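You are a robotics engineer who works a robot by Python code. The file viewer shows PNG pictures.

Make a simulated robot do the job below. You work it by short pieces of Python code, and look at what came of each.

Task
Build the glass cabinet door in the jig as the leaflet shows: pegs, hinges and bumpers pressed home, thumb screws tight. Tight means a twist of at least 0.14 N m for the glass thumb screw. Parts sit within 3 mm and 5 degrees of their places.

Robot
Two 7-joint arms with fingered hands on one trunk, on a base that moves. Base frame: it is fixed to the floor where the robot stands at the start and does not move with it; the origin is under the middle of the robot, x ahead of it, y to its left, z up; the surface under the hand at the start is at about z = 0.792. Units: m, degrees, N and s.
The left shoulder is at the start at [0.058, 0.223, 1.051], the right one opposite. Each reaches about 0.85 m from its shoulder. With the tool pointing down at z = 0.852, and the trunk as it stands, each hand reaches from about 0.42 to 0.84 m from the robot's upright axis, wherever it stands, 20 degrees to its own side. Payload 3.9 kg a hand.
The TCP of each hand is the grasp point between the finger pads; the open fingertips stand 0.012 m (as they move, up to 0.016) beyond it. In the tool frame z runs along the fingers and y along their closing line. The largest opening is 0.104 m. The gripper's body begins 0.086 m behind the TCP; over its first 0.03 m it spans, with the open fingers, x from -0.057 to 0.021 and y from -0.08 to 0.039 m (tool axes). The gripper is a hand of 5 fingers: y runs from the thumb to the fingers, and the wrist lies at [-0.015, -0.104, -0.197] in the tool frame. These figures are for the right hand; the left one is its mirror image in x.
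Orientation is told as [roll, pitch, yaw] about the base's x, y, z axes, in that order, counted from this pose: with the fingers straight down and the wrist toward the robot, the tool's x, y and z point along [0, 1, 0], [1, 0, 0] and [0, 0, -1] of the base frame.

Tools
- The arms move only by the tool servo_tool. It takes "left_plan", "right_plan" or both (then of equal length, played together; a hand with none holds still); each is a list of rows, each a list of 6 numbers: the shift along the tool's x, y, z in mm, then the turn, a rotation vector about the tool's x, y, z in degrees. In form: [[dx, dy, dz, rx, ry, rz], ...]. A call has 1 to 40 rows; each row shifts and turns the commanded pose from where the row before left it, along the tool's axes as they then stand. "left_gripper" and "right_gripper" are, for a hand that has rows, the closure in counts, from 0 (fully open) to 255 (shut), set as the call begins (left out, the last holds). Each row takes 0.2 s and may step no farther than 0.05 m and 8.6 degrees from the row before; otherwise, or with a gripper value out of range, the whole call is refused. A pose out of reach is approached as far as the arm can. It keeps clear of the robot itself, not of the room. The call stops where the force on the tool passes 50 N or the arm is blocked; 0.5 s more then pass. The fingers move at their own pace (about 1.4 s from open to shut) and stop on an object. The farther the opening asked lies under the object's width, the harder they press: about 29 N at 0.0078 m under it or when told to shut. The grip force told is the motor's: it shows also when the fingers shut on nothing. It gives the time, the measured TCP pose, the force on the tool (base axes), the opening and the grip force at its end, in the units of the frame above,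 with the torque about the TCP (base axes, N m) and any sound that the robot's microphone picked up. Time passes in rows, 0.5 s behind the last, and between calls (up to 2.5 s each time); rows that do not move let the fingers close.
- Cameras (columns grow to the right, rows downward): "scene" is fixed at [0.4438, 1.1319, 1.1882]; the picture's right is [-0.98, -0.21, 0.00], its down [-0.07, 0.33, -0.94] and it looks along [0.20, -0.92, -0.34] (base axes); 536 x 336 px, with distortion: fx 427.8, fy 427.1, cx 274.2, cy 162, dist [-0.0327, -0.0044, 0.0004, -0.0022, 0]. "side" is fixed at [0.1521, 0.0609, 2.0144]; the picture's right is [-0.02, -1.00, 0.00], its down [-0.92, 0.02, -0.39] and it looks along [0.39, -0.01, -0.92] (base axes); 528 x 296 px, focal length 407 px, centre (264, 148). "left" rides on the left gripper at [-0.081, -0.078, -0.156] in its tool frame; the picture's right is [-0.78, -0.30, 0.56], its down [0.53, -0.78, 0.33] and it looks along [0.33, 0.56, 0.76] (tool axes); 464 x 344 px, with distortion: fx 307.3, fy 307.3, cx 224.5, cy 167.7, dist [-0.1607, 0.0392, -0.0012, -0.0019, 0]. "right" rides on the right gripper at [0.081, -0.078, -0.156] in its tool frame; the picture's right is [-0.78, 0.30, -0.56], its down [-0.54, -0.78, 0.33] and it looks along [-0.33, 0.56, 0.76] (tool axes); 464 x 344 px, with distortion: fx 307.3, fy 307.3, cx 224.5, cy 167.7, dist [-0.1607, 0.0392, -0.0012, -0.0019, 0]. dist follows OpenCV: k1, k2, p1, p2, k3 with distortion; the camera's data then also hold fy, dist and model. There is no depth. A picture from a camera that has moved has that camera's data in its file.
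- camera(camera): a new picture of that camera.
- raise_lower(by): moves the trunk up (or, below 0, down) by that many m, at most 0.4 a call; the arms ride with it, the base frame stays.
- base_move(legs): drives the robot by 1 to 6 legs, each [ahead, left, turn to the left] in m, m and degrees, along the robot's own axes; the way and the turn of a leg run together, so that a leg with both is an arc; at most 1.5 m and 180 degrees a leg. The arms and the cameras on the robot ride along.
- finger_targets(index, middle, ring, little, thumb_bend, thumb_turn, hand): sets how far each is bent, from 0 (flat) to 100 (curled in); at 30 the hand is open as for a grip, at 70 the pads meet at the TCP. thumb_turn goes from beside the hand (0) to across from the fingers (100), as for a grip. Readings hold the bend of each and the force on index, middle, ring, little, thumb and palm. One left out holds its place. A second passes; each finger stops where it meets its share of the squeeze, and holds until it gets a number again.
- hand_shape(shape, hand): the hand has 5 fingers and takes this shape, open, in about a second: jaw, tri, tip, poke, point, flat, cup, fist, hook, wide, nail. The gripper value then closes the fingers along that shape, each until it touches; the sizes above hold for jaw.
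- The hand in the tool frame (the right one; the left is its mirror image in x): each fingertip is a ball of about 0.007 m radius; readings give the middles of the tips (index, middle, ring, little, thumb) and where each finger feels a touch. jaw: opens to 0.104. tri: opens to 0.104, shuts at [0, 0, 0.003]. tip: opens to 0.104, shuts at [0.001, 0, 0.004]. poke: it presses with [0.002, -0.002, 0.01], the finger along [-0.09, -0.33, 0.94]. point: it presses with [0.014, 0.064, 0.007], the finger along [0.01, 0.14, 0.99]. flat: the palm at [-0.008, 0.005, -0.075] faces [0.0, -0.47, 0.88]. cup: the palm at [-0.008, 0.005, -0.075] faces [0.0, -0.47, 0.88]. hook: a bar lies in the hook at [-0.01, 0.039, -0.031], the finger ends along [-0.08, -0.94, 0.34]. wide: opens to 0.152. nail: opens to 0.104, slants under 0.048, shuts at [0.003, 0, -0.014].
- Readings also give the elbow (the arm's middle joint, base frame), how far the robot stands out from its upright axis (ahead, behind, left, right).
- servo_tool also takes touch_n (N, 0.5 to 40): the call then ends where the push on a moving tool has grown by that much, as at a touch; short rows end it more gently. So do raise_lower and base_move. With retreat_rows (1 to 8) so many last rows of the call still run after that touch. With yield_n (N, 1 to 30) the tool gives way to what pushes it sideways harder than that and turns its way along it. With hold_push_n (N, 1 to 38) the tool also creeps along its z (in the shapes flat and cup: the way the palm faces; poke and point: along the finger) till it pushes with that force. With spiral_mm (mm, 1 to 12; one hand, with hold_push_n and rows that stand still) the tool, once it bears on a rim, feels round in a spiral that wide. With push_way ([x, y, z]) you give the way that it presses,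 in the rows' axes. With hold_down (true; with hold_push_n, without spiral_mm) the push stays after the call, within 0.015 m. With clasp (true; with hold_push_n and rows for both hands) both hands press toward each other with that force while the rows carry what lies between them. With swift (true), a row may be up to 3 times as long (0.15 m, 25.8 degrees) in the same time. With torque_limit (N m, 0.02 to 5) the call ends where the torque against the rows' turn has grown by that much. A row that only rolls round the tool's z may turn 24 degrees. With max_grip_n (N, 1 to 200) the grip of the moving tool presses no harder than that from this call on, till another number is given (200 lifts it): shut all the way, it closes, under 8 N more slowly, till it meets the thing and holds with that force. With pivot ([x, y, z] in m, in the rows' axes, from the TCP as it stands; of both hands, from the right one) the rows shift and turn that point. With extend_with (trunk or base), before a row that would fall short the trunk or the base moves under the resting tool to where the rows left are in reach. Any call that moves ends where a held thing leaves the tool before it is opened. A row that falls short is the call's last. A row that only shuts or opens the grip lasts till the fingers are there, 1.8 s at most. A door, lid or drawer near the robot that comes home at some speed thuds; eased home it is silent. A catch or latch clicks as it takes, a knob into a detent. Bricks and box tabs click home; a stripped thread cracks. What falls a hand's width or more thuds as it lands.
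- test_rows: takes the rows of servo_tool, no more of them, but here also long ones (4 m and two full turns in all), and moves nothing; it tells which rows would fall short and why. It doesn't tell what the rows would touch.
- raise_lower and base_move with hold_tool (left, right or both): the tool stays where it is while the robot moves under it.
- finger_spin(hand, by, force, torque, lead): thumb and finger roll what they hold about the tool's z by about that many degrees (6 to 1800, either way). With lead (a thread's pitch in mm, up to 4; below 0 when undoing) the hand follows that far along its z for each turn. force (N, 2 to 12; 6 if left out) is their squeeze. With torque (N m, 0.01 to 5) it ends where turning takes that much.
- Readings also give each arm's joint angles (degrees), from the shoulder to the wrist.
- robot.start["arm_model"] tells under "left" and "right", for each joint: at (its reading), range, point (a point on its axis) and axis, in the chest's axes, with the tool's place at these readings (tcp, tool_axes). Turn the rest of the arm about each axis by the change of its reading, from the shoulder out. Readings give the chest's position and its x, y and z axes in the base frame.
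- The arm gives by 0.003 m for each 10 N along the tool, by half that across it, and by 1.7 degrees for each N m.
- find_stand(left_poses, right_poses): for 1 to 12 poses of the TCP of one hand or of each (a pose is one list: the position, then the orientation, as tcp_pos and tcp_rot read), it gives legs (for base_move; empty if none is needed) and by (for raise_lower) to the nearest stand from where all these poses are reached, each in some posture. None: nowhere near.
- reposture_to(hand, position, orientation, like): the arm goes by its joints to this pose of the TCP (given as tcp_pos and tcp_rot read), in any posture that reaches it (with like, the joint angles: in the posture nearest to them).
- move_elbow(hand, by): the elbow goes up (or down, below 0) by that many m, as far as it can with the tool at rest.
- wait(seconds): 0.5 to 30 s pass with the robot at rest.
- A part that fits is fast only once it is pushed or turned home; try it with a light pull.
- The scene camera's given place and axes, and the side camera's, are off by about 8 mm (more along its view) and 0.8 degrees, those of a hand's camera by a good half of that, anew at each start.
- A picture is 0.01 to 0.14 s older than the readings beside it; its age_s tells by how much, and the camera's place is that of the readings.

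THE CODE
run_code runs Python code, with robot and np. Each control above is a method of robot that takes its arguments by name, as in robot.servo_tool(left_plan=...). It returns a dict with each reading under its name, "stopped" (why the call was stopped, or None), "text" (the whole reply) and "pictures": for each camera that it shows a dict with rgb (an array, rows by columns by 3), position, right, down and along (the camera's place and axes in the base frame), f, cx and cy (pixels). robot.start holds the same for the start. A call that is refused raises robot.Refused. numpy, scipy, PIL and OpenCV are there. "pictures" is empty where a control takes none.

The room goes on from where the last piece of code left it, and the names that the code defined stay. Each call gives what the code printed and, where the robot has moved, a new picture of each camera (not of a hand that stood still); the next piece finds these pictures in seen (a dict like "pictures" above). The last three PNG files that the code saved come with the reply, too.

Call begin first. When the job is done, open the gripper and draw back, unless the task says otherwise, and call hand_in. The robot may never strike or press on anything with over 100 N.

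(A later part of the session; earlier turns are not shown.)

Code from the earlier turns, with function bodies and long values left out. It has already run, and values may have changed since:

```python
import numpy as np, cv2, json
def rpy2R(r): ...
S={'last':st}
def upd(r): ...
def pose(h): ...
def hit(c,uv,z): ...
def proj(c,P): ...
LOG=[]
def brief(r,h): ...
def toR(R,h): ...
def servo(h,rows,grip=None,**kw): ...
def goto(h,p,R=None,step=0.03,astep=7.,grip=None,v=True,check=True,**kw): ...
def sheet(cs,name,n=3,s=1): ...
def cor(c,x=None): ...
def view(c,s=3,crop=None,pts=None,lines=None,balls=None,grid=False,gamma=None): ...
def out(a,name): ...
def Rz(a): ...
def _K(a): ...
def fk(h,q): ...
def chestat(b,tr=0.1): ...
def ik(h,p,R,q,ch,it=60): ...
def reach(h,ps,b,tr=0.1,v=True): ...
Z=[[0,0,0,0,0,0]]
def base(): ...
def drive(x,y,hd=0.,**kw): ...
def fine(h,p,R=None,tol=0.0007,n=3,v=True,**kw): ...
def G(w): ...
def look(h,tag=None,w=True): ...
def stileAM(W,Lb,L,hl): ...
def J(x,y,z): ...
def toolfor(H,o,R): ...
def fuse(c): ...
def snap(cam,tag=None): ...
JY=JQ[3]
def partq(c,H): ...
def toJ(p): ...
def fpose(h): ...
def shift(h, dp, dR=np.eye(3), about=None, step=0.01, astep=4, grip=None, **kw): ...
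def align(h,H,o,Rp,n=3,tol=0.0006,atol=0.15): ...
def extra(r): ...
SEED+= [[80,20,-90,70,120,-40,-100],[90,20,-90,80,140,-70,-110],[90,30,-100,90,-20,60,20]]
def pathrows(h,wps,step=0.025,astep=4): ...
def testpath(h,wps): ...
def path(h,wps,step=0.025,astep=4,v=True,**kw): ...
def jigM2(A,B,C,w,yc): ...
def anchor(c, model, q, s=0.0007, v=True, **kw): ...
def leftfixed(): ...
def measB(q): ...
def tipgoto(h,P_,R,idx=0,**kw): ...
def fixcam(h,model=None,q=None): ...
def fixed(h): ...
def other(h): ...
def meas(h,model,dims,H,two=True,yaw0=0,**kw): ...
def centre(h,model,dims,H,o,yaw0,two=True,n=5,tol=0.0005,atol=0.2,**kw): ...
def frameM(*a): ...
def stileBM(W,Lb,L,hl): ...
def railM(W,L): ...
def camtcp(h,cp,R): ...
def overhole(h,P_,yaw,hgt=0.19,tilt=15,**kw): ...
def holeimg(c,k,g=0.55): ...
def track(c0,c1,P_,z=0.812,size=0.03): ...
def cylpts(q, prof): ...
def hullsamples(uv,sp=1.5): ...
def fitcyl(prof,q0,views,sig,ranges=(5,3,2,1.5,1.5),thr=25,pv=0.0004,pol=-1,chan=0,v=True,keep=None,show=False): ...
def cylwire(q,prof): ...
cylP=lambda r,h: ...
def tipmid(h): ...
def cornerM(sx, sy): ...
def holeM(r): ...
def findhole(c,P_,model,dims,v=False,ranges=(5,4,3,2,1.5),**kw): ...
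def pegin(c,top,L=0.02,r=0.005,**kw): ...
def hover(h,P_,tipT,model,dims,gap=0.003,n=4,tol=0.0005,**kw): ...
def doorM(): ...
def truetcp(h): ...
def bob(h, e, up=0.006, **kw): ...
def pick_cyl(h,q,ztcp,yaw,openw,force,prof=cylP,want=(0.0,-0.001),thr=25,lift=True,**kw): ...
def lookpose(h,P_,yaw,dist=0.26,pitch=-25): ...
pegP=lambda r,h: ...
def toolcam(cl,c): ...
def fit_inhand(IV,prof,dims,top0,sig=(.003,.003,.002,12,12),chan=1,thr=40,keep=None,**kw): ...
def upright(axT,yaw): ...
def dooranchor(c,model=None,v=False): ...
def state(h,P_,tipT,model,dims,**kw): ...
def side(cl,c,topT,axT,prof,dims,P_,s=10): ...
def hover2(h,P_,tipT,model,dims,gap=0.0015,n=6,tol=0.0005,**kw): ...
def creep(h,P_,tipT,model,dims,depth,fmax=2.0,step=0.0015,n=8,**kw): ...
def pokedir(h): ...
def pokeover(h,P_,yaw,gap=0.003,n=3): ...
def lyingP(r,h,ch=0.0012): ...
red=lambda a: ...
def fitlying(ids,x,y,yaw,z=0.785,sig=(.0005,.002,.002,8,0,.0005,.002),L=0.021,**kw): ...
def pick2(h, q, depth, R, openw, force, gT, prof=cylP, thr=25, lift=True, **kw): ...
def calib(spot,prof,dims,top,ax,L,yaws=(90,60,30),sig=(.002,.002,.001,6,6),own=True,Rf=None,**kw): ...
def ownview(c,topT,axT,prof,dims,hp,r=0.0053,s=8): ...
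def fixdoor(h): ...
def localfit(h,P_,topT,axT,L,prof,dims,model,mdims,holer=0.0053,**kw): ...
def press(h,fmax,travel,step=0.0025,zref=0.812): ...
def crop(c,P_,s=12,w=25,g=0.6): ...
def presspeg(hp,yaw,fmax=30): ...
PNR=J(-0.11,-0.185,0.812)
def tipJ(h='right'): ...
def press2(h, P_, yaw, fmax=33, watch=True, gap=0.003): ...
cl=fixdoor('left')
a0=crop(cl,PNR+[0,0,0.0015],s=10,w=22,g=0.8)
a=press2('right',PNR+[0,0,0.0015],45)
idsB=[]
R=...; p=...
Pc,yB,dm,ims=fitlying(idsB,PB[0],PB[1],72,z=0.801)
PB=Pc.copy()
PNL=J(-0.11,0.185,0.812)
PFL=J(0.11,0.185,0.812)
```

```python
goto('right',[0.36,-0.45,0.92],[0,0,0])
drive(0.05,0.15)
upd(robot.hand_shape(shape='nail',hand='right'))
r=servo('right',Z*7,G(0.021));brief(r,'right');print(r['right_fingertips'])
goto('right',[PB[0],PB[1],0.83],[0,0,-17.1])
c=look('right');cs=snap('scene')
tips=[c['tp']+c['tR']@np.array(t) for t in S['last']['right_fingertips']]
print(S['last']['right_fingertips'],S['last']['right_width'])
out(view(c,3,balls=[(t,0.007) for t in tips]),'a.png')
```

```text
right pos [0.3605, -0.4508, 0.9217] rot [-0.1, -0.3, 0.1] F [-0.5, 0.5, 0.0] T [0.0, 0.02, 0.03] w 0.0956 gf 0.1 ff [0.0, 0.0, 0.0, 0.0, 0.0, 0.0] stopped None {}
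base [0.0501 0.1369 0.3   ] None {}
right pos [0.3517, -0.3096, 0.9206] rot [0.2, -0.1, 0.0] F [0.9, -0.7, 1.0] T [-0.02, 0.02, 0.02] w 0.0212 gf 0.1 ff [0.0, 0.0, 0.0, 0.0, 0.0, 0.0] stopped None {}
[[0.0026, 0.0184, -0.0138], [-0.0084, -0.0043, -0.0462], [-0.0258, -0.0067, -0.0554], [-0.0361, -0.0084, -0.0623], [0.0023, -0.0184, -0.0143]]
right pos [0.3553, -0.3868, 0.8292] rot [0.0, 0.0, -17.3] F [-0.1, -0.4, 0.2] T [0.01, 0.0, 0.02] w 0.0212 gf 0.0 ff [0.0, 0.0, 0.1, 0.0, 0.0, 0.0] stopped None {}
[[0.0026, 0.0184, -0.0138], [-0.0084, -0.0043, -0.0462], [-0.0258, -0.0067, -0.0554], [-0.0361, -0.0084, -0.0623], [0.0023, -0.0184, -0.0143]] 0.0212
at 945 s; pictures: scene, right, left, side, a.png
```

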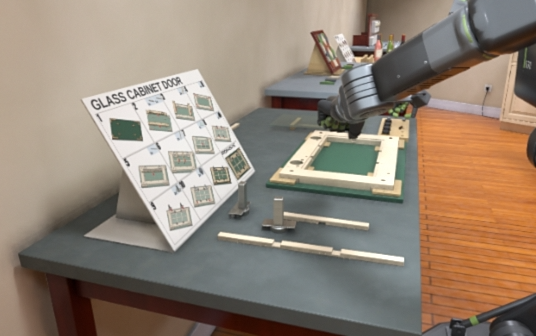

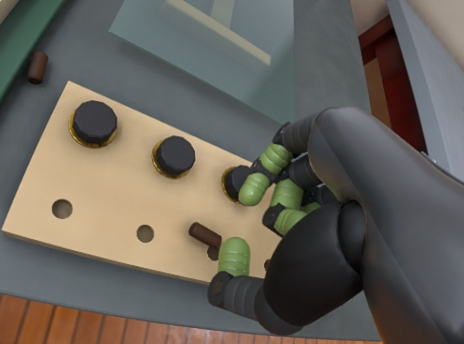

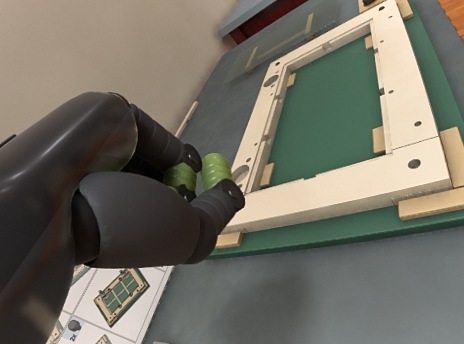

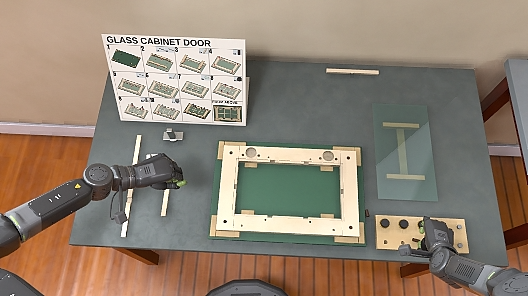

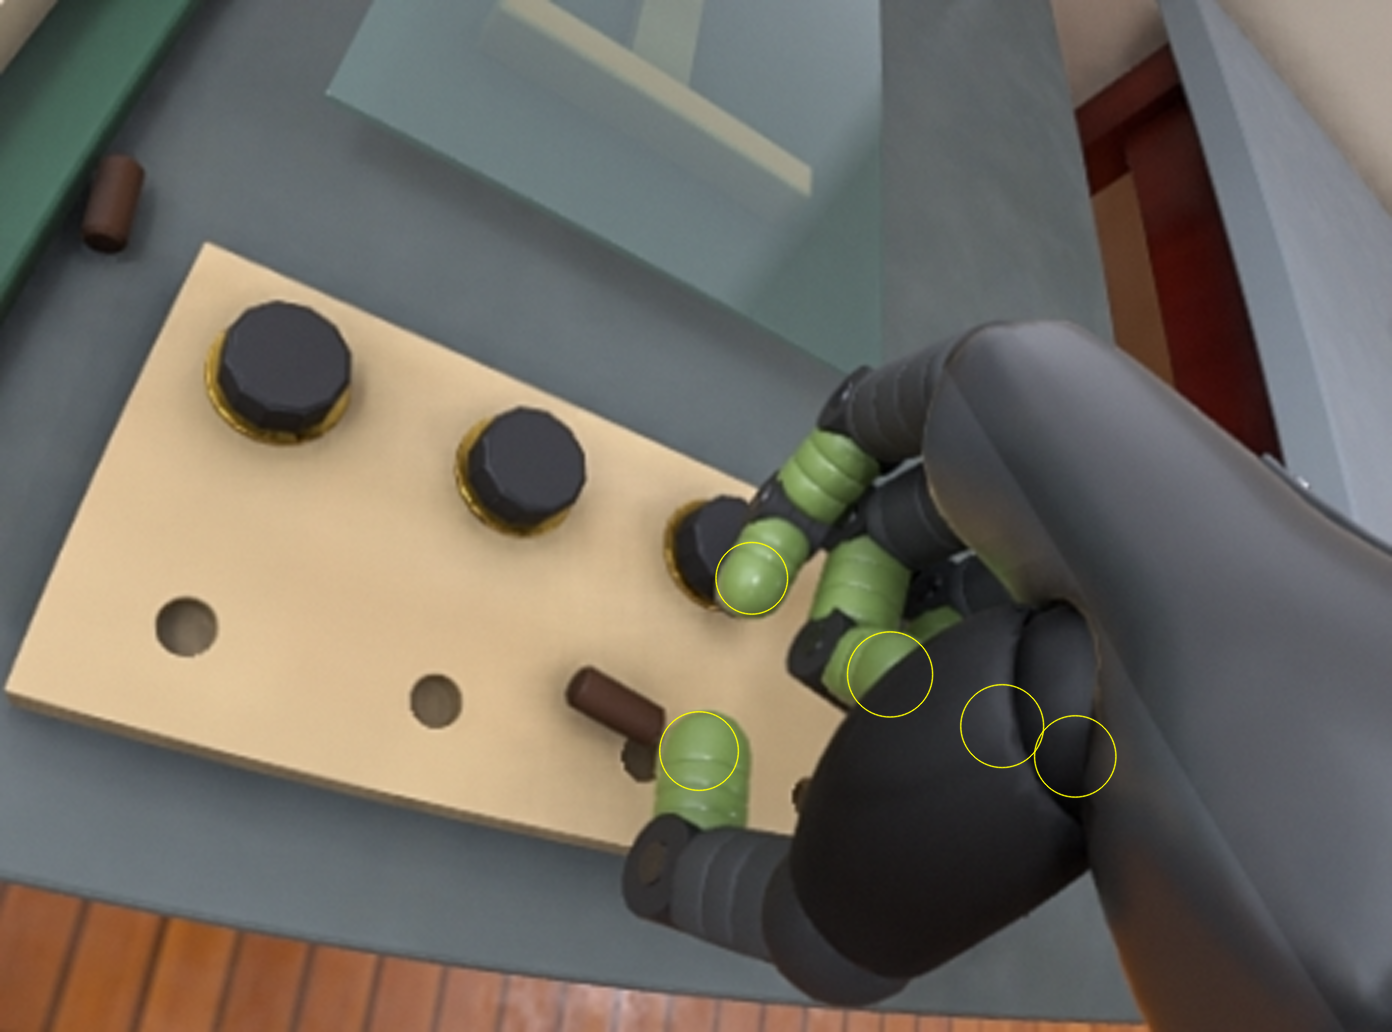

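```python
NT=np.array([0.0025,0,-0.014])
def lyingat(c,P_,yaw,**kw):
    Pc,y,dm,ims=fitlying([c['id']],P_[0],P_[1],yaw,z=P_[2],sig=(1e-6,.003,.003,6,0,0,0),L=0.0217,pv=1e-6,v=False,**kw);return Pc,y,ims[0]
def overlying(P_,yaw,R,gT,dz,n=4,along=0.0):
    for i in range(n+1):
        c=look('right');Pc,y,im=lyingat(c,P_,yaw);u=np.array([np.cos(np.radians(y)),np.sin(np.radians(y)),0])
        e=Pc+u*along+[0,0,dz]-(c['tp']+c['tR']@gT);print('  off',(e*1000).round(1),'peg',Pc,round(y,1))
        if (i>0 and np.abs(e[:2]).max()<0.0008 and abs(e[2])<0.0012) or i==n: return c,im
        r=bob('right',e*(1 if i==0 else 0.7),up=0.004,**({'touch_n':2} if i==0 else {}))
        if r['stopped']: print('STOPPED',r['stopped']);return c,im
R=rpy2R([0,0,-17.1])
fine('right',PB+[0,0,0.018]-R@NT,R,tol=0.0015)
c,im=overlying(PB,72.9,R,NT,0.0065)
out(np.hstack([im,crop(c,PB,s=5,w=50)]),'a.png')
```

```text
right pos [0.3552, -0.3888, 0.805] rot [0.0, 0.0, -16.8] F [-0.3, 0.1, 0.6] T [0.01, 0.02, 0.02] w 0.0212 gf 0.0 ff [0.0, 0.0, 0.0, 0.0, 0.1, 0.0] stopped None {}
  off [ -0.3   0.9 -11.5] peg [ 0.3555 -0.3862  0.8006] 73.3
  off [0.1 1.2 0.9] peg [ 0.3544 -0.385   0.8006] 72.7
  off [ 0.6 -1.4 -1.2] peg [ 0.3563 -0.3861  0.8006] 72.7
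  off [-0.1 -0.3 -0. ] peg [ 0.3557 -0.3865  0.8006] 72.7
at 953 s; pictures: scene, right, side, a.png
```

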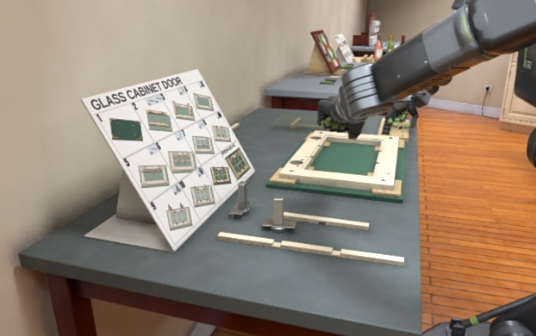

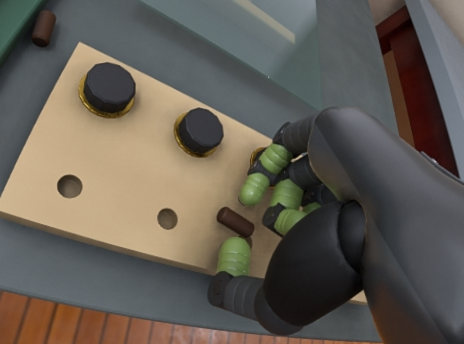

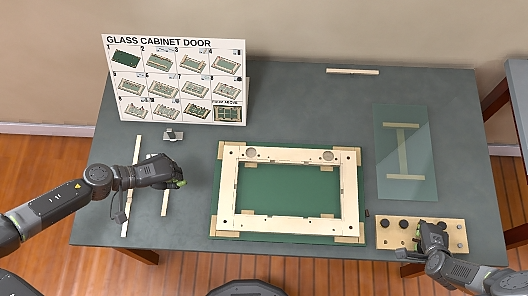

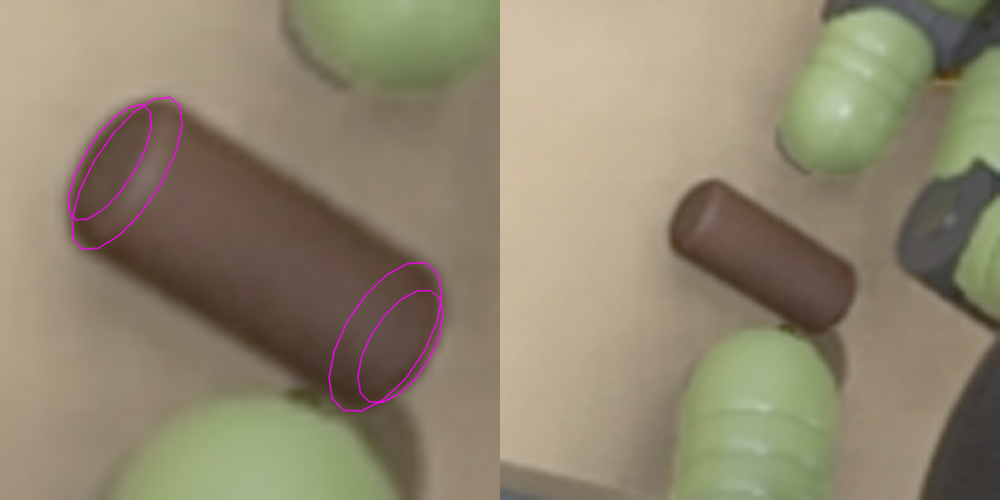

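```python
r=servo('right',Z*6,hold_push_n=3);brief(r,'right');print(r['right_fingertips'][0],r['right_fingertips'][4],r.get('right_touch'))
c0=snap('right')
r=servo('right',Z*6,255,hold_push_n=3,max_grip_n=5);brief(r,'right');print(r['right_fingertips'][0],r['right_fingertips'][4],r.get('right_touch'))
c1=snap('right')
r=servo('right',[[0,0,-4,0,0,0]]*3);brief(r,'right');print(r['right_fingertips'][0],r['right_fingertips'][4],r.get('right_touch'))
c2=look('right')
out(np.hstack([view(c,6,(195,175,285,275),gamma=0.7) for c in(c0,c1,c2)]),'a.png')
```

```text
right pos [0.3544, -0.3898, 0.7879] rot [-0.1, -0.2, -16.7] F [-1.9, 0.2, 2.4] T [-0.03, -0.09, 0.03] w 0.0212 gf 0.0 ff [3.4, 0.0, 0.1, 0.0, 0.0, 0.1] stopped None {}
[0.0026, 0.0184, -0.0138] [0.0023, -0.0184, -0.0143] [[-0.0011, 0.0412, -0.0213], None, None, None, None]
right pos [0.355, -0.3876, 0.7885] rot [0.1, 0.0, -16.7] F [0.0, -0.4, 4.0] T [0.07, -0.02, 0.04] w 0.0063 gf 5.1 ff [6.4, 0.0, 0.0, 0.0, 4.0, 0.1] stopped None {}
[0.0037, 0.008, -0.0148] [0.0038, -0.012, -0.016] [[0.0044, 0.0056, -0.0117], None, None, None, [0.0027, -0.0058, -0.0136]]
right pos [0.3531, -0.3883, 0.8007] rot [0.0, 0.0, -16.7] F [-0.5, 0.4, -0.8] T [0.02, 0.01, -0.01] w 0.0063 gf 4.8 ff [3.3, 0.1, 0.0, 0.0, 2.9, 0.0] stopped None {}
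[0.0041, 0.0086, -0.0134] [0.0038, -0.012, -0.016] [[0.0025, 0.0035, -0.0129], None, None, None, [0.0032, -0.0063, -0.0125]]
at 958 s; pictures: scene, right, side, a.png
```

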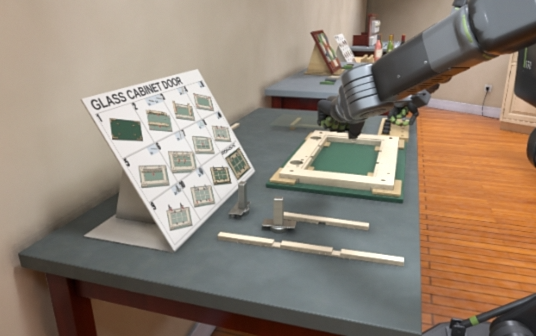

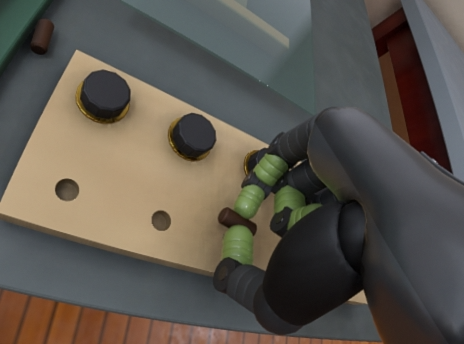

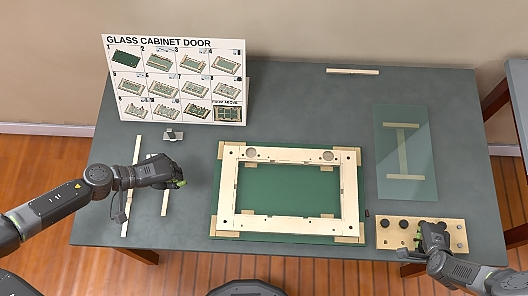

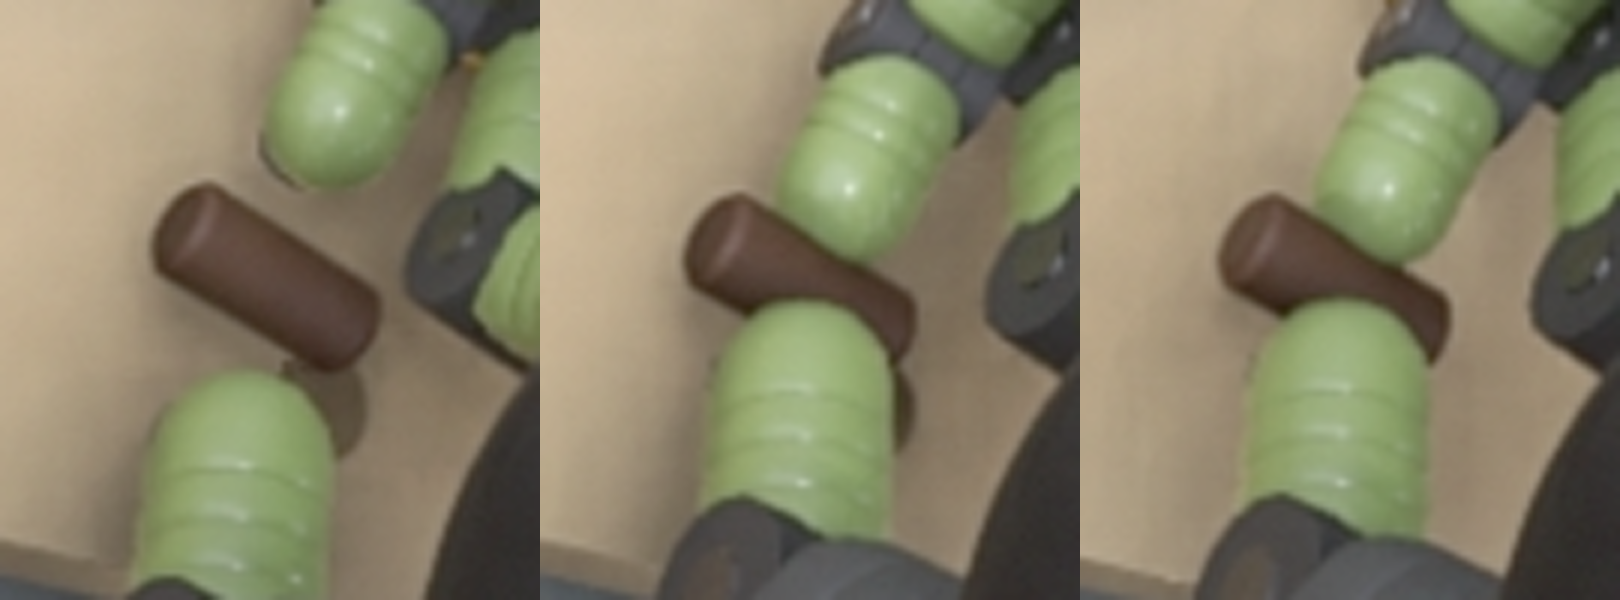

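```python
r=shift('right',[0,0,0.03],step=0.008)
r=path('right',[([0.38,-0.36,0.838],rpy2R([0,0,-5])),([0.47,-0.22,0.838],rpy2R([0,0,35])),([0.53,-0.03,0.838],rpy2R([0,0,80]))],step=0.02,astep=5)
c=look('right');print(S['last'].get('right_touch'))
out(view(c,2),'a.png')
```

```text
right pos [0.532, -0.0326, 0.8369] rot [-0.1, 0.2, 79.6] F [-0.1, -0.1, 0.4] T [-0.01, -0.01, -0.03] w 0.0053 gf 4.6 ff [3.9, 0.0, 0.1, 0.0, 3.7, 0.1] stopped None {}
[[0.0017, 0.0031, -0.0122], None, None, None, [0.0024, -0.006, -0.0136]]
at 966 s; pictures: scene, right, side, a.png
```

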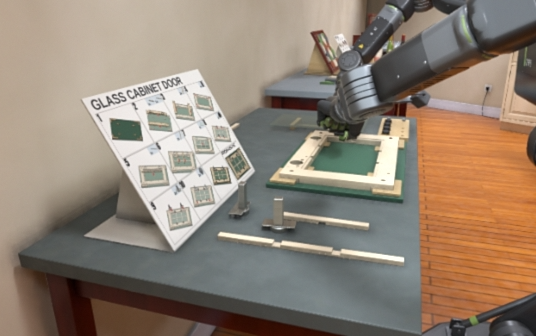

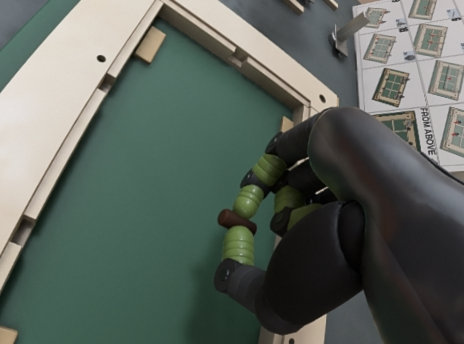

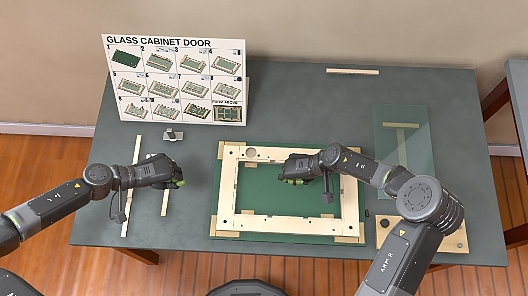

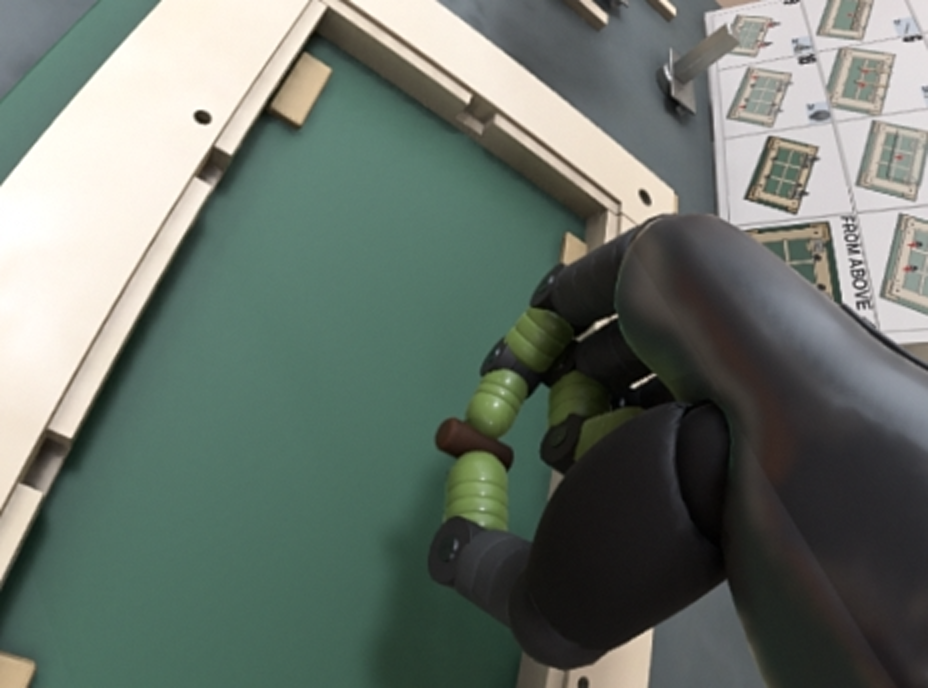

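```python
goto('right',[0.525,-0.02,0.797],[0,0,80],step=0.01)
r=shift('right',[0,0,-0.016],step=0.002,touch_n=1.5);brief(r,'right')
c0=look('right')
r=servo('right',Z*4,G(0.018));brief(r,'right')
c1=look('right')
r=shift('right',[0,0,0.03],step=0.005)
c2=look('right')
out(np.hstack([view(c,6,(185,175,285,275),gamma=0.6) for c in(c0,c1,c2)]),'a.png')
```

```text
NOT MOVED right [ 0.525 -0.02   0.797] [ 0.  0. 80.] right hand would fall short: row 1, 2 (row 1: joint 1, 2 at its end (1 is at the shoulder); short by 0.022 m and 0.0 degrees; another posture of the arm reaches the last pose; with extend_with the robot looks for a place from which the rows are in reach)
right fingertips at the last pose, as now bent (base frame): [[0.525, -0.01, 0.81], [0.536, -0.023, 0.854], [0.551, -0.028, 0.861], [0.563, -0.031, 0.866], [0.523, -0.03, 0.811]]
right pos [0.5305, -0.0331, 0.8382] rot [-0.1, 0.2, 79.6] F [0.3, 0.4, -0.1] T [0.01, -0.01, -0.01] w 0.0052 gf 4.9 ff [3.9, 0.1, 0.1, 0.0, 3.6, 0.0] stopped None {'right hand out of reach, approached as far as the arm can': 'row 1 (row 1: joint 1, 2 at its end (1 is at the shoulder); short by 0.003 m and 0.0 degrees)'}
right pos [0.5304, -0.0331, 0.8382] rot [-0.1, 0.2, 79.6] F [-0.1, 0.5, -1.2] T [0.0, -0.02, -0.03] w 0.0181 gf 0.0 ff [0.1, 0.0, 0.0, 0.1, 0.1, 0.0] stopped None {}
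at 972 s; pictures: scene, right, side, a.png
```

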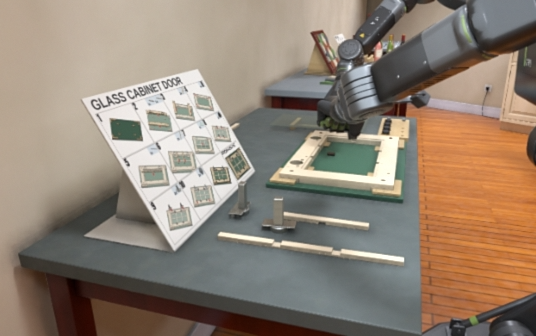

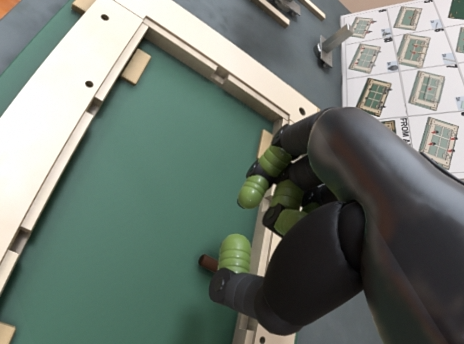

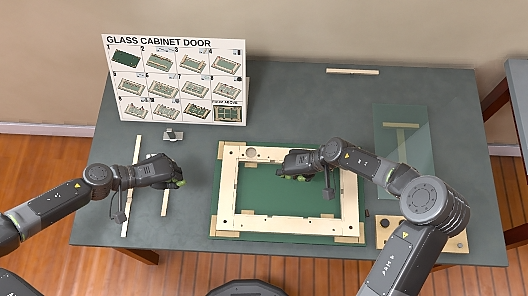

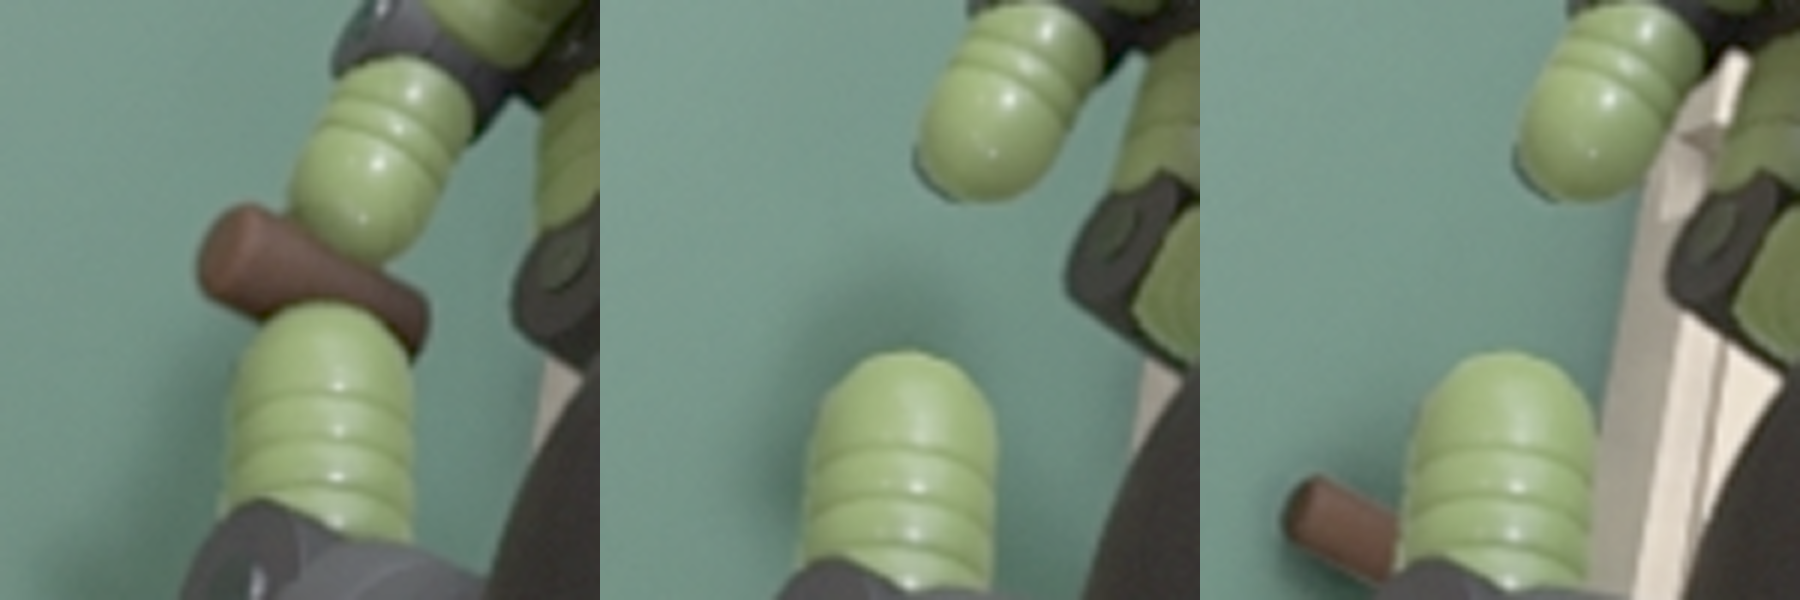

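```python
class Halt(Exception): pass
_goto=goto;_path=path;_servo=servo
def goto(*a,**k):
    soft=k.pop('soft',False);r=_goto(*a,**k)
    if r is None and not soft: raise Halt('goto refused')
    if r is not None and r['stopped'] and not soft and 'touch_n' not in k: raise Halt('stopped: %s'%r['stopped'])
    return r
def path(*a,**k):
    r=_path(*a,**k)
    if r is None: raise Halt('path refused')
    if r['stopped'] and 'touch_n' not in k: raise Halt('stopped: %s'%r['stopped'])
    return r
def servo(h,rows,grip=None,**kw):
    r=_servo(h,rows,grip,**kw)
    for k,v in r.items():
        if 'out of reach' in k: raise Halt(k+' '+str(v))
        if k=='heard': print('  HEARD',v)
    return r
r=S['last'];print(r['right_joint angles'],r['right_elbow'])
am=robot.start['arm_model']['right'];print([j['range'] for j in am['joints']] if 'joints' in am else am)
print(SEED)
reach('right',[[0.53,-0.03,0.80,r_,0,80] for r_ in(0,-48,42)],list(base()))
```

```text
[-61.6, 146.8, 28.5, 92.5, -6.2, 29.6, 90.4] [0.3336, -0.2529, 1.2704]
{'at': [110.69, 39.75, -52.29, 108.74, 76.44, -114.8, 59.47], 'range': [[-66.0, 170.0], [-23.0, 147.0], [-147.0, 147.0], [2.0, 144.0], [-164.0, 164.0], [-115.0, 115.0], [-172.0, 172.0]], 'point': [[0.0376, -0.1535, 0.0004], [0.0376, -0.223, 0.0004], [0.1083, -0.2859, 0.0272], [0.2782, -0.4203, 0.1049], [0.2945, -0.3529, 0.1753], [0.2968, -0.1922, 0.3036], [0.3369, -0.1922, 0.2659]], 'axis': [[0.0, -1.0, 0.0], [0.3554, 0.0, -0.9347], [0.7187, -0.6394, 0.2733], [-0.6467, -0.4702, 0.6005], [0.0111, 0.7815, 0.6238], [0.5898, -0.5089, 0.627], [0.7283, -0.0001, -0.6852]], 'slides': [False, False, False, False, False, False, False], 'tcp': [0.4331, -0.1772, 0.1269], 'tool_axes': [[0.0008, 1.0, 0.0007], [0.9856, -0.0009, 0.1693], [0.1693, 0.0005, -0.9856]]}
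[[77, 50, -46, 110, 61, -99, 44], [70, 40, -70, 70, 60, -60, 90], [70, 30, -40, 60, 20, -70, -20], [60, 60, -60, 70, 100, -70, 120], [80, 30, -20, 60, -20, -80, -70], [80, 20, -90, 70, 120, -40, -100], [90, 20, -90, 80, 140, -70, -110], [90, 30, -100, 90, -20, 60, 20]]
right [0.53, -0.03, 0.8, 0, 0, 80] margin 56 [ 63.  47. -75.  88.  98. -56. -51.] [ 0.28 -0.31  1.05]
right [0.53, -0.03, 0.8, -48, 0, 80] margin 29 [ 24.  51. -48. 115.  27. -34. -36.] [ 0.17 -0.33  0.96]
right [0.53, -0.03, 0.8, 42, 0, 80] margin 23 [  77.   18. -115.   26.  -22.   92.  111.] [ 0.38 -0.17  1.06]
at 972 s; pictures: none, as the robot has not moved
```

```python
def bestq(h,p,R,seeds=None,minel=0.93):
    best=None
    for s in (seeds or SEED):
        q,err,m,el=ik(h,p,toR(R,h),s,chestat(list(base()),0.1),50)
        sc=m if err<0.001 else -err*1000
        if el[2]<minel: sc=min(sc,-0.1)
        if best is None or sc>best[0]: best=(sc,q,el)
    return best
def repost(h,p,rot,like=None):
    if like is None: like=bestq(h,p,rot)[1]
    r=upd(robot.reposture_to(hand=h,position=[float(v) for v in p],orientation=[float(v) for v in rot],like=[float(v) for v in like]));brief(r,h);print(r[h+'_joint angles'],r[h+'_elbow']);return r
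goto('right',[0.52,-0.12,0.98],[0,0,65])
print(S['last']['right_joint angles'])
print(bestq('right',[0.52,-0.15,0.98],[0,0,60]))
repost('right',[0.52,-0.15,0.98],[0,0,60])
```

```text
right pos [0.5193, -0.1231, 0.9803] rot [-0.4, -0.4, 65.0] F [0.2, 0.0, -0.2] T [-0.02, 0.03, 0.0] w 0.0181 gf 0.0 ff [0.0, 0.0, 0.0, 0.0, 0.0, 0.1] stopped None {}
[-36.8, 136.7, 15.1, 99.8, -9.7, 35.2, 103.7]
(44.09736171638198, array([ 75.4602,  67.8597, -64.7157,  99.9026, 103.8045, -67.9413, -31.5551]), array([ 0.2138, -0.3819,  1.1258]))
right pos [0.52, -0.1501, 0.9797] rot [0.1, -0.1, 59.9] F [0.5, -0.4, -0.7] T [0.05, 0.02, -0.03] w 0.0181 gf 0.2 ff [0.1, 0.1, 0.0, 0.0, 0.1, 0.0] stopped None {}
[73.7, 67.7, -63.8, 99.5, 103.5, -67.6, -32.2] [0.2105, -0.3806, 1.1325]
at 978 s; pictures: scene, right, side
```

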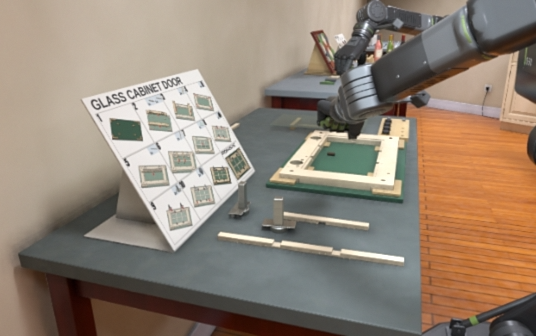

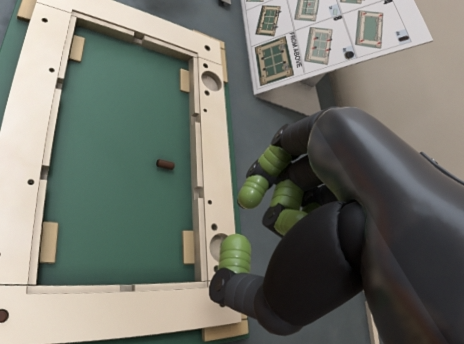

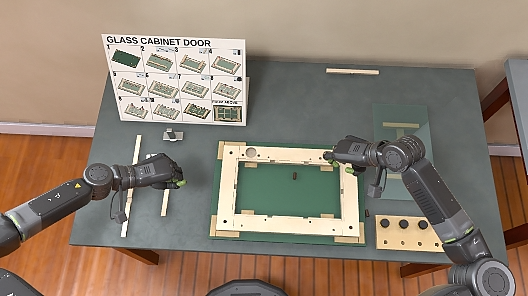

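```python
c=look('right');dooranchor(c);P0=hit(cor(c),[165,164],0.797);print(P0)
upd(robot.hand_shape(shape='tip',hand='right'));r=servo('right',Z*7,G(0.021));print(r['right_fingertips'])
ids=[]
for yw in(60,95):
    p,R=lookpose('right',P0,yw,0.23,0);p[2]=max(p[2],0.85);goto('right',p,R,v=False)
    c=look('right');dooranchor(c);ids.append(c['id'])
PB,yB,dm,ims=fitlying(ids,P0[0],P0[1],-5,z=0.7968);print(PB,yB,dm,toJ(PB))
out(np.hstack(ims),'a.png');print(S['last']['right_joint angles'])
```

```text
[ 0.5634 -0.0394  0.797 ]
[[0.0005, 0.0172, 0.0043], [-0.0093, -0.0038, -0.0467], [-0.0249, -0.007, -0.0563], [-0.0361, -0.008, -0.062], [0.0006, -0.0181, 0.0034]]
  !! off by 4.1 mm 0.2 deg {}
cyl [-0.0001  0.0001  0.0004  3.5872  0.      0.0044  0.0204] [54, 53]
[ 0.5638 -0.0394  0.7969] -8.587186111803833 [0.0044 0.0204] [ 0.047  -0.0184  0.7969]
[76.7, 22.7, -66.6, 31.9, 104.7, -85.4, -90.6]
at 987 s; pictures: scene, right, side, a.png
```

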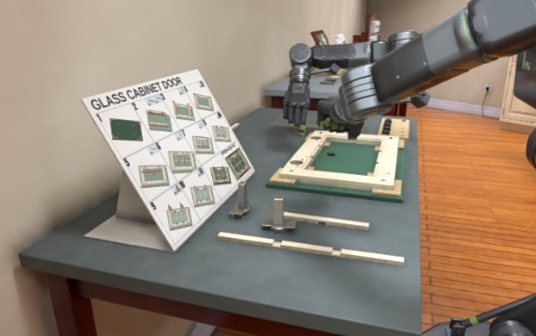

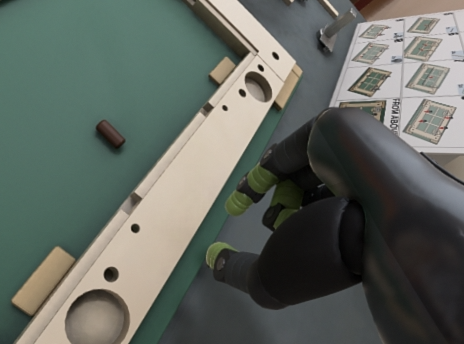

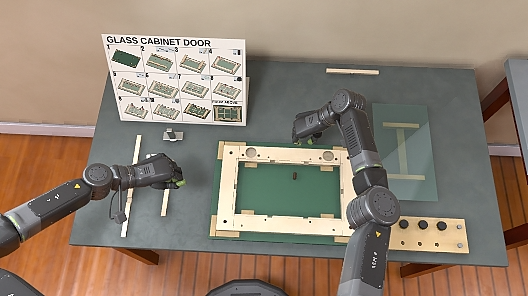

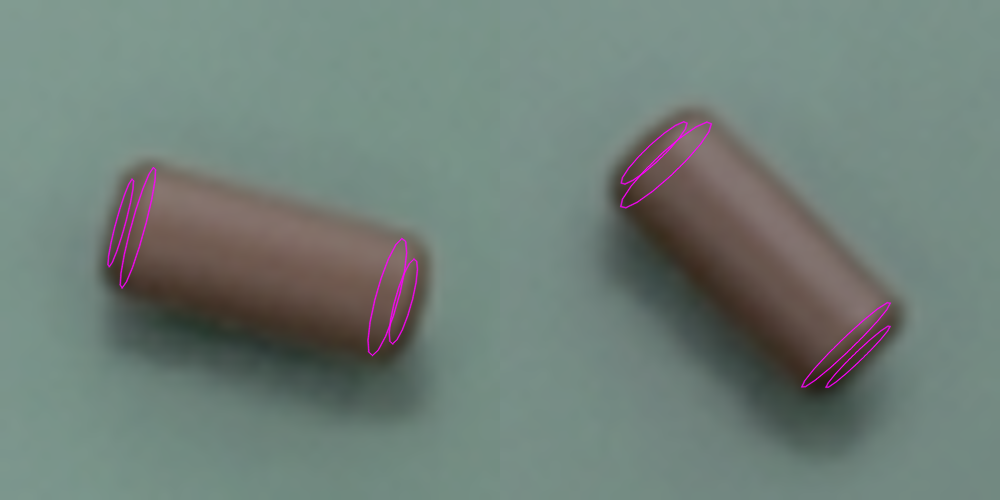

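```python
TT=np.array([0.0006,-0.0005,0.0038])
def U(y): return np.array([np.cos(np.radians(y)),np.sin(np.radians(y)),0])
Rp=rpy2R([-48,0,yB+90]);print(Rp.round(2))
g=PB-U(yB)*0.0053
goto('right',[0.58,-0.07,0.88],[-10,0,85])
goto('right',g+[0,0,0.05]-Rp@TT,Rp,astep=5);print(S['last']['right_joint angles'],S['last']['right_elbow'])
p,R=lookpose('left',PB,-100,0.30,-22);print(p)
goto('left',p,R)
cl=fixdoor('left');cs=snap('scene');c=look('right');print(c['position'])
out(np.hstack([view(cl,2),view(c,2)]),'a.png');out(view(cs,4,(280,80,460,220)),'b.png')
```

```text
[[-0.66  0.15  0.73]
 [ 0.1   0.99 -0.11]
 [-0.74 -0.   -0.67]]
right pos [0.5792, -0.0705, 0.8801] rot [-10.1, -0.3, 85.2] F [1.2, 0.2, -1.0] T [-0.05, 0.03, 0.0] w 0.0203 gf 0.0 ff [0.0, 0.0, 0.1, 0.1, 0.0, 0.0] stopped None {}
right pos [0.5538, -0.0372, 0.8481] rot [-48.0, 0.1, 81.0] F [-0.3, -1.1, 0.7] T [0.0, -0.01, 0.02] w 0.0203 gf 0.1 ff [0.1, 0.0, 0.0, 0.0, 0.1, 0.1] stopped None {}
[45.3, 57.7, -64.3, 115.9, 33.8, -32.8, -28.0] [0.2136, -0.3526, 1.0214]
[0.6714 0.0581 0.8793]
NOT MOVED left [0.6714 0.0581 0.8793] [   0.  -22. -100.] left hand would fall short: row 7, 8 (row 7: the arm is stretched; short by 0.004 m and 0.0 degrees; the last pose is in reach with the trunk moved by -0.2 m; with extend_with the robot looks for a place from which the rows are in reach)
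left fingertips at the last pose, as now bent (base frame): [[0.671, 0.084, 0.93], [0.686, 0.084, 0.93], [0.702, 0.086, 0.934], [0.714, 0.085, 0.938], [0.651, 0.052, 0.904]]
Traceback (most recent call last):
  File "code113", line 8, in <module>
    goto('left',p,R)
    ~~~~^^^^^^^^^^^^
  File "code110", line 5, in goto
    if r is None and not soft: raise Halt('goto refused')
                               ^^^^^^^^^^^^^^^^^^^^^^^^^^
Halt: goto refused
at 991 s; pictures: scene, right, side
```

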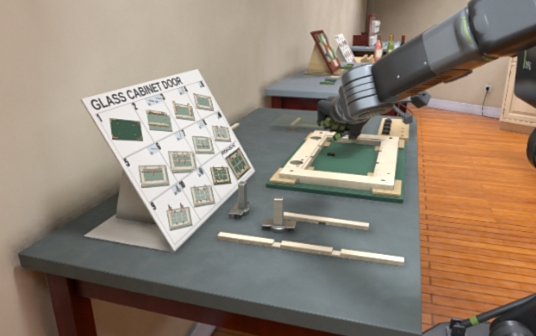

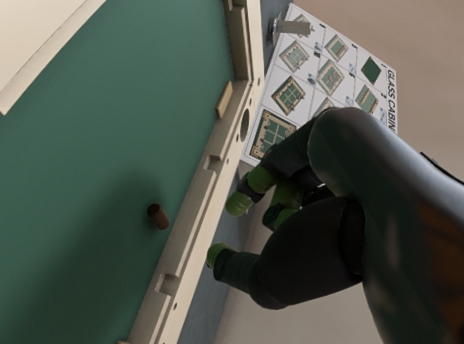

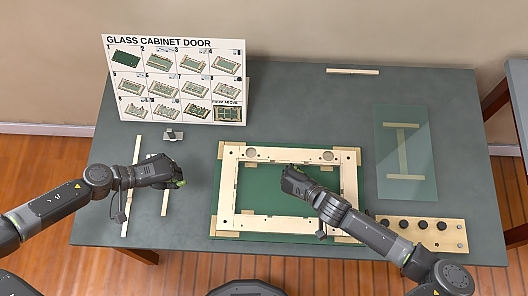

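```python
p,R=lookpose('left',PB,-85,0.30,-25);print(p)
goto('left',p,R)
cl=fixdoor('left');cs=snap('scene');c=look('right');print(c['position'])
out(np.hstack([view(cl,2),view(c,2)]),'a.png');out(view(cs,4,(280,80,460,220)),'b.png')
```

```text
[0.6421 0.0867 0.8732]
left pos [0.6419, 0.087, 0.8719] rot [0.0, -24.9, -85.0] F [0.0, -0.1, 0.1] T [0.02, 0.01, -0.02] w 0.0002 gf 0.0 ff [0.0, 0.0, 0.1, 0.0, 0.0, 0.0] stopped None {}
[ 0.3756 -0.0876  0.8917]
at 994 s; pictures: scene, left, side, a.png, b.png
```

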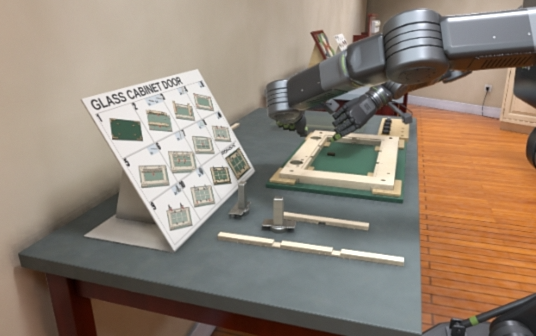

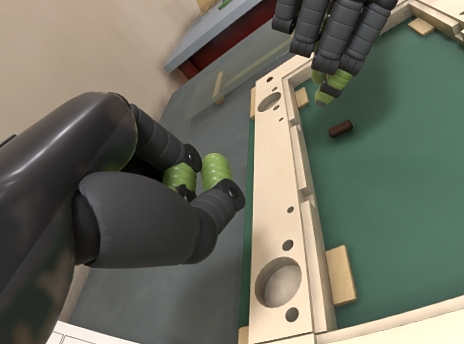

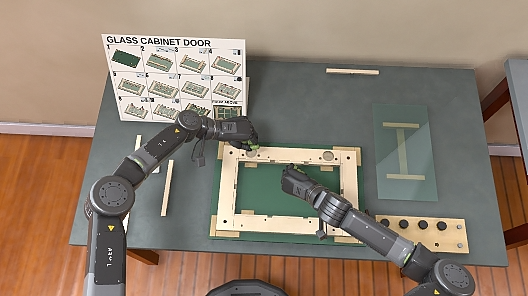

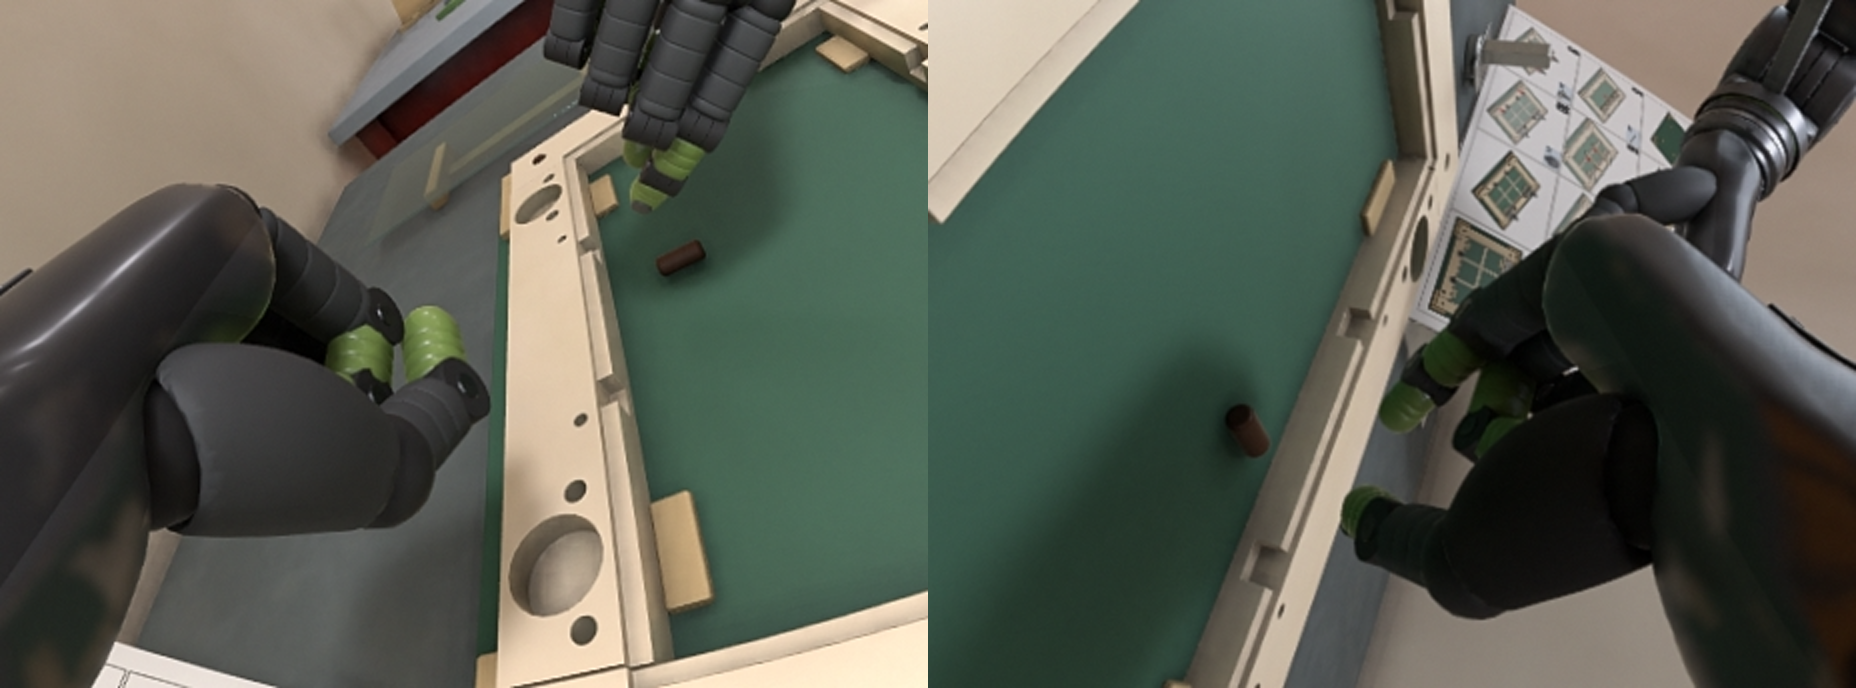

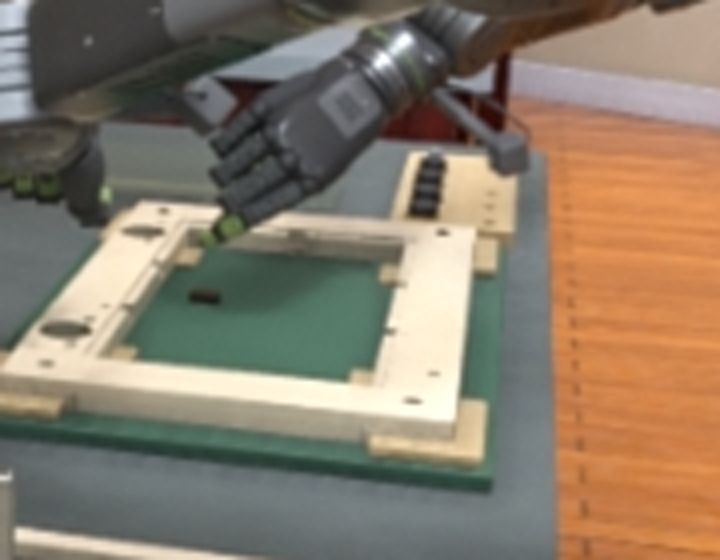

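```python
def tipsW(c,h='right'): return [c['tp']+c['tR']@np.array(S['last'][h+'_fingertips'][i]) for i in(0,4)]
def both(P_,c,s=9,w=30,lines=None):
    cl=fixed('left');ims=[];B=[(t,0.007) for t in tipsW(c)]
    for x in(c,cl):
        uv=proj(cor(x),P_).astype(int);ims.append(view(x,s,(uv[0]-w,uv[1]-w,uv[0]+w,uv[1]+w),gamma=0.55,balls=B,lines=lines))
    return np.hstack(ims)
def lyingwire(P_,yaw,L=0.0217,r=0.0049):
    u=U(yaw);v=U(yaw+90);a=np.linspace(0,2*np.pi,17)
    return [P_+u*s*L/2+r*(np.outer(np.cos(a),v)+np.outer(np.sin(a),[0,0,1])) for s in(-1,1)]
fine('right',g+[0,0,0.02]-Rp@TT,Rp,tol=0.0015,touch_n=3)
c=look('right');d=dooranchor(c);e=g+[0,0,0.008]-(c['tp']+c['tR']@TT);print(d*1000,e*1000)
r=bob('right',e,touch_n=2);print(r['stopped'])
c=look('right');d=dooranchor(c);e=g+[0,0,0.008]-(c['tp']+c['tR']@TT);print(d*1000,e*1000)
out(both(g,c,s=9,w=40,lines=lyingwire(PB,yB)),'a.png')
```

```text
right pos [0.5562, -0.0372, 0.8203] rot [-48.2, 0.3, 81.5] F [0.0, 0.2, -0.6] T [-0.03, 0.0, 0.0] w 0.0203 gf 0.1 ff [0.0, 0.0, 0.1, 0.0, 0.0, 0.0] stopped None {}
[-1.0881  1.1304  0.2423] [  1.161   -0.7591 -11.9109]
None
[-1.5453  0.3264 -0.3693] [0.899  0.81   0.1287]
at 1000 s; pictures: scene, right, side, a.png
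```

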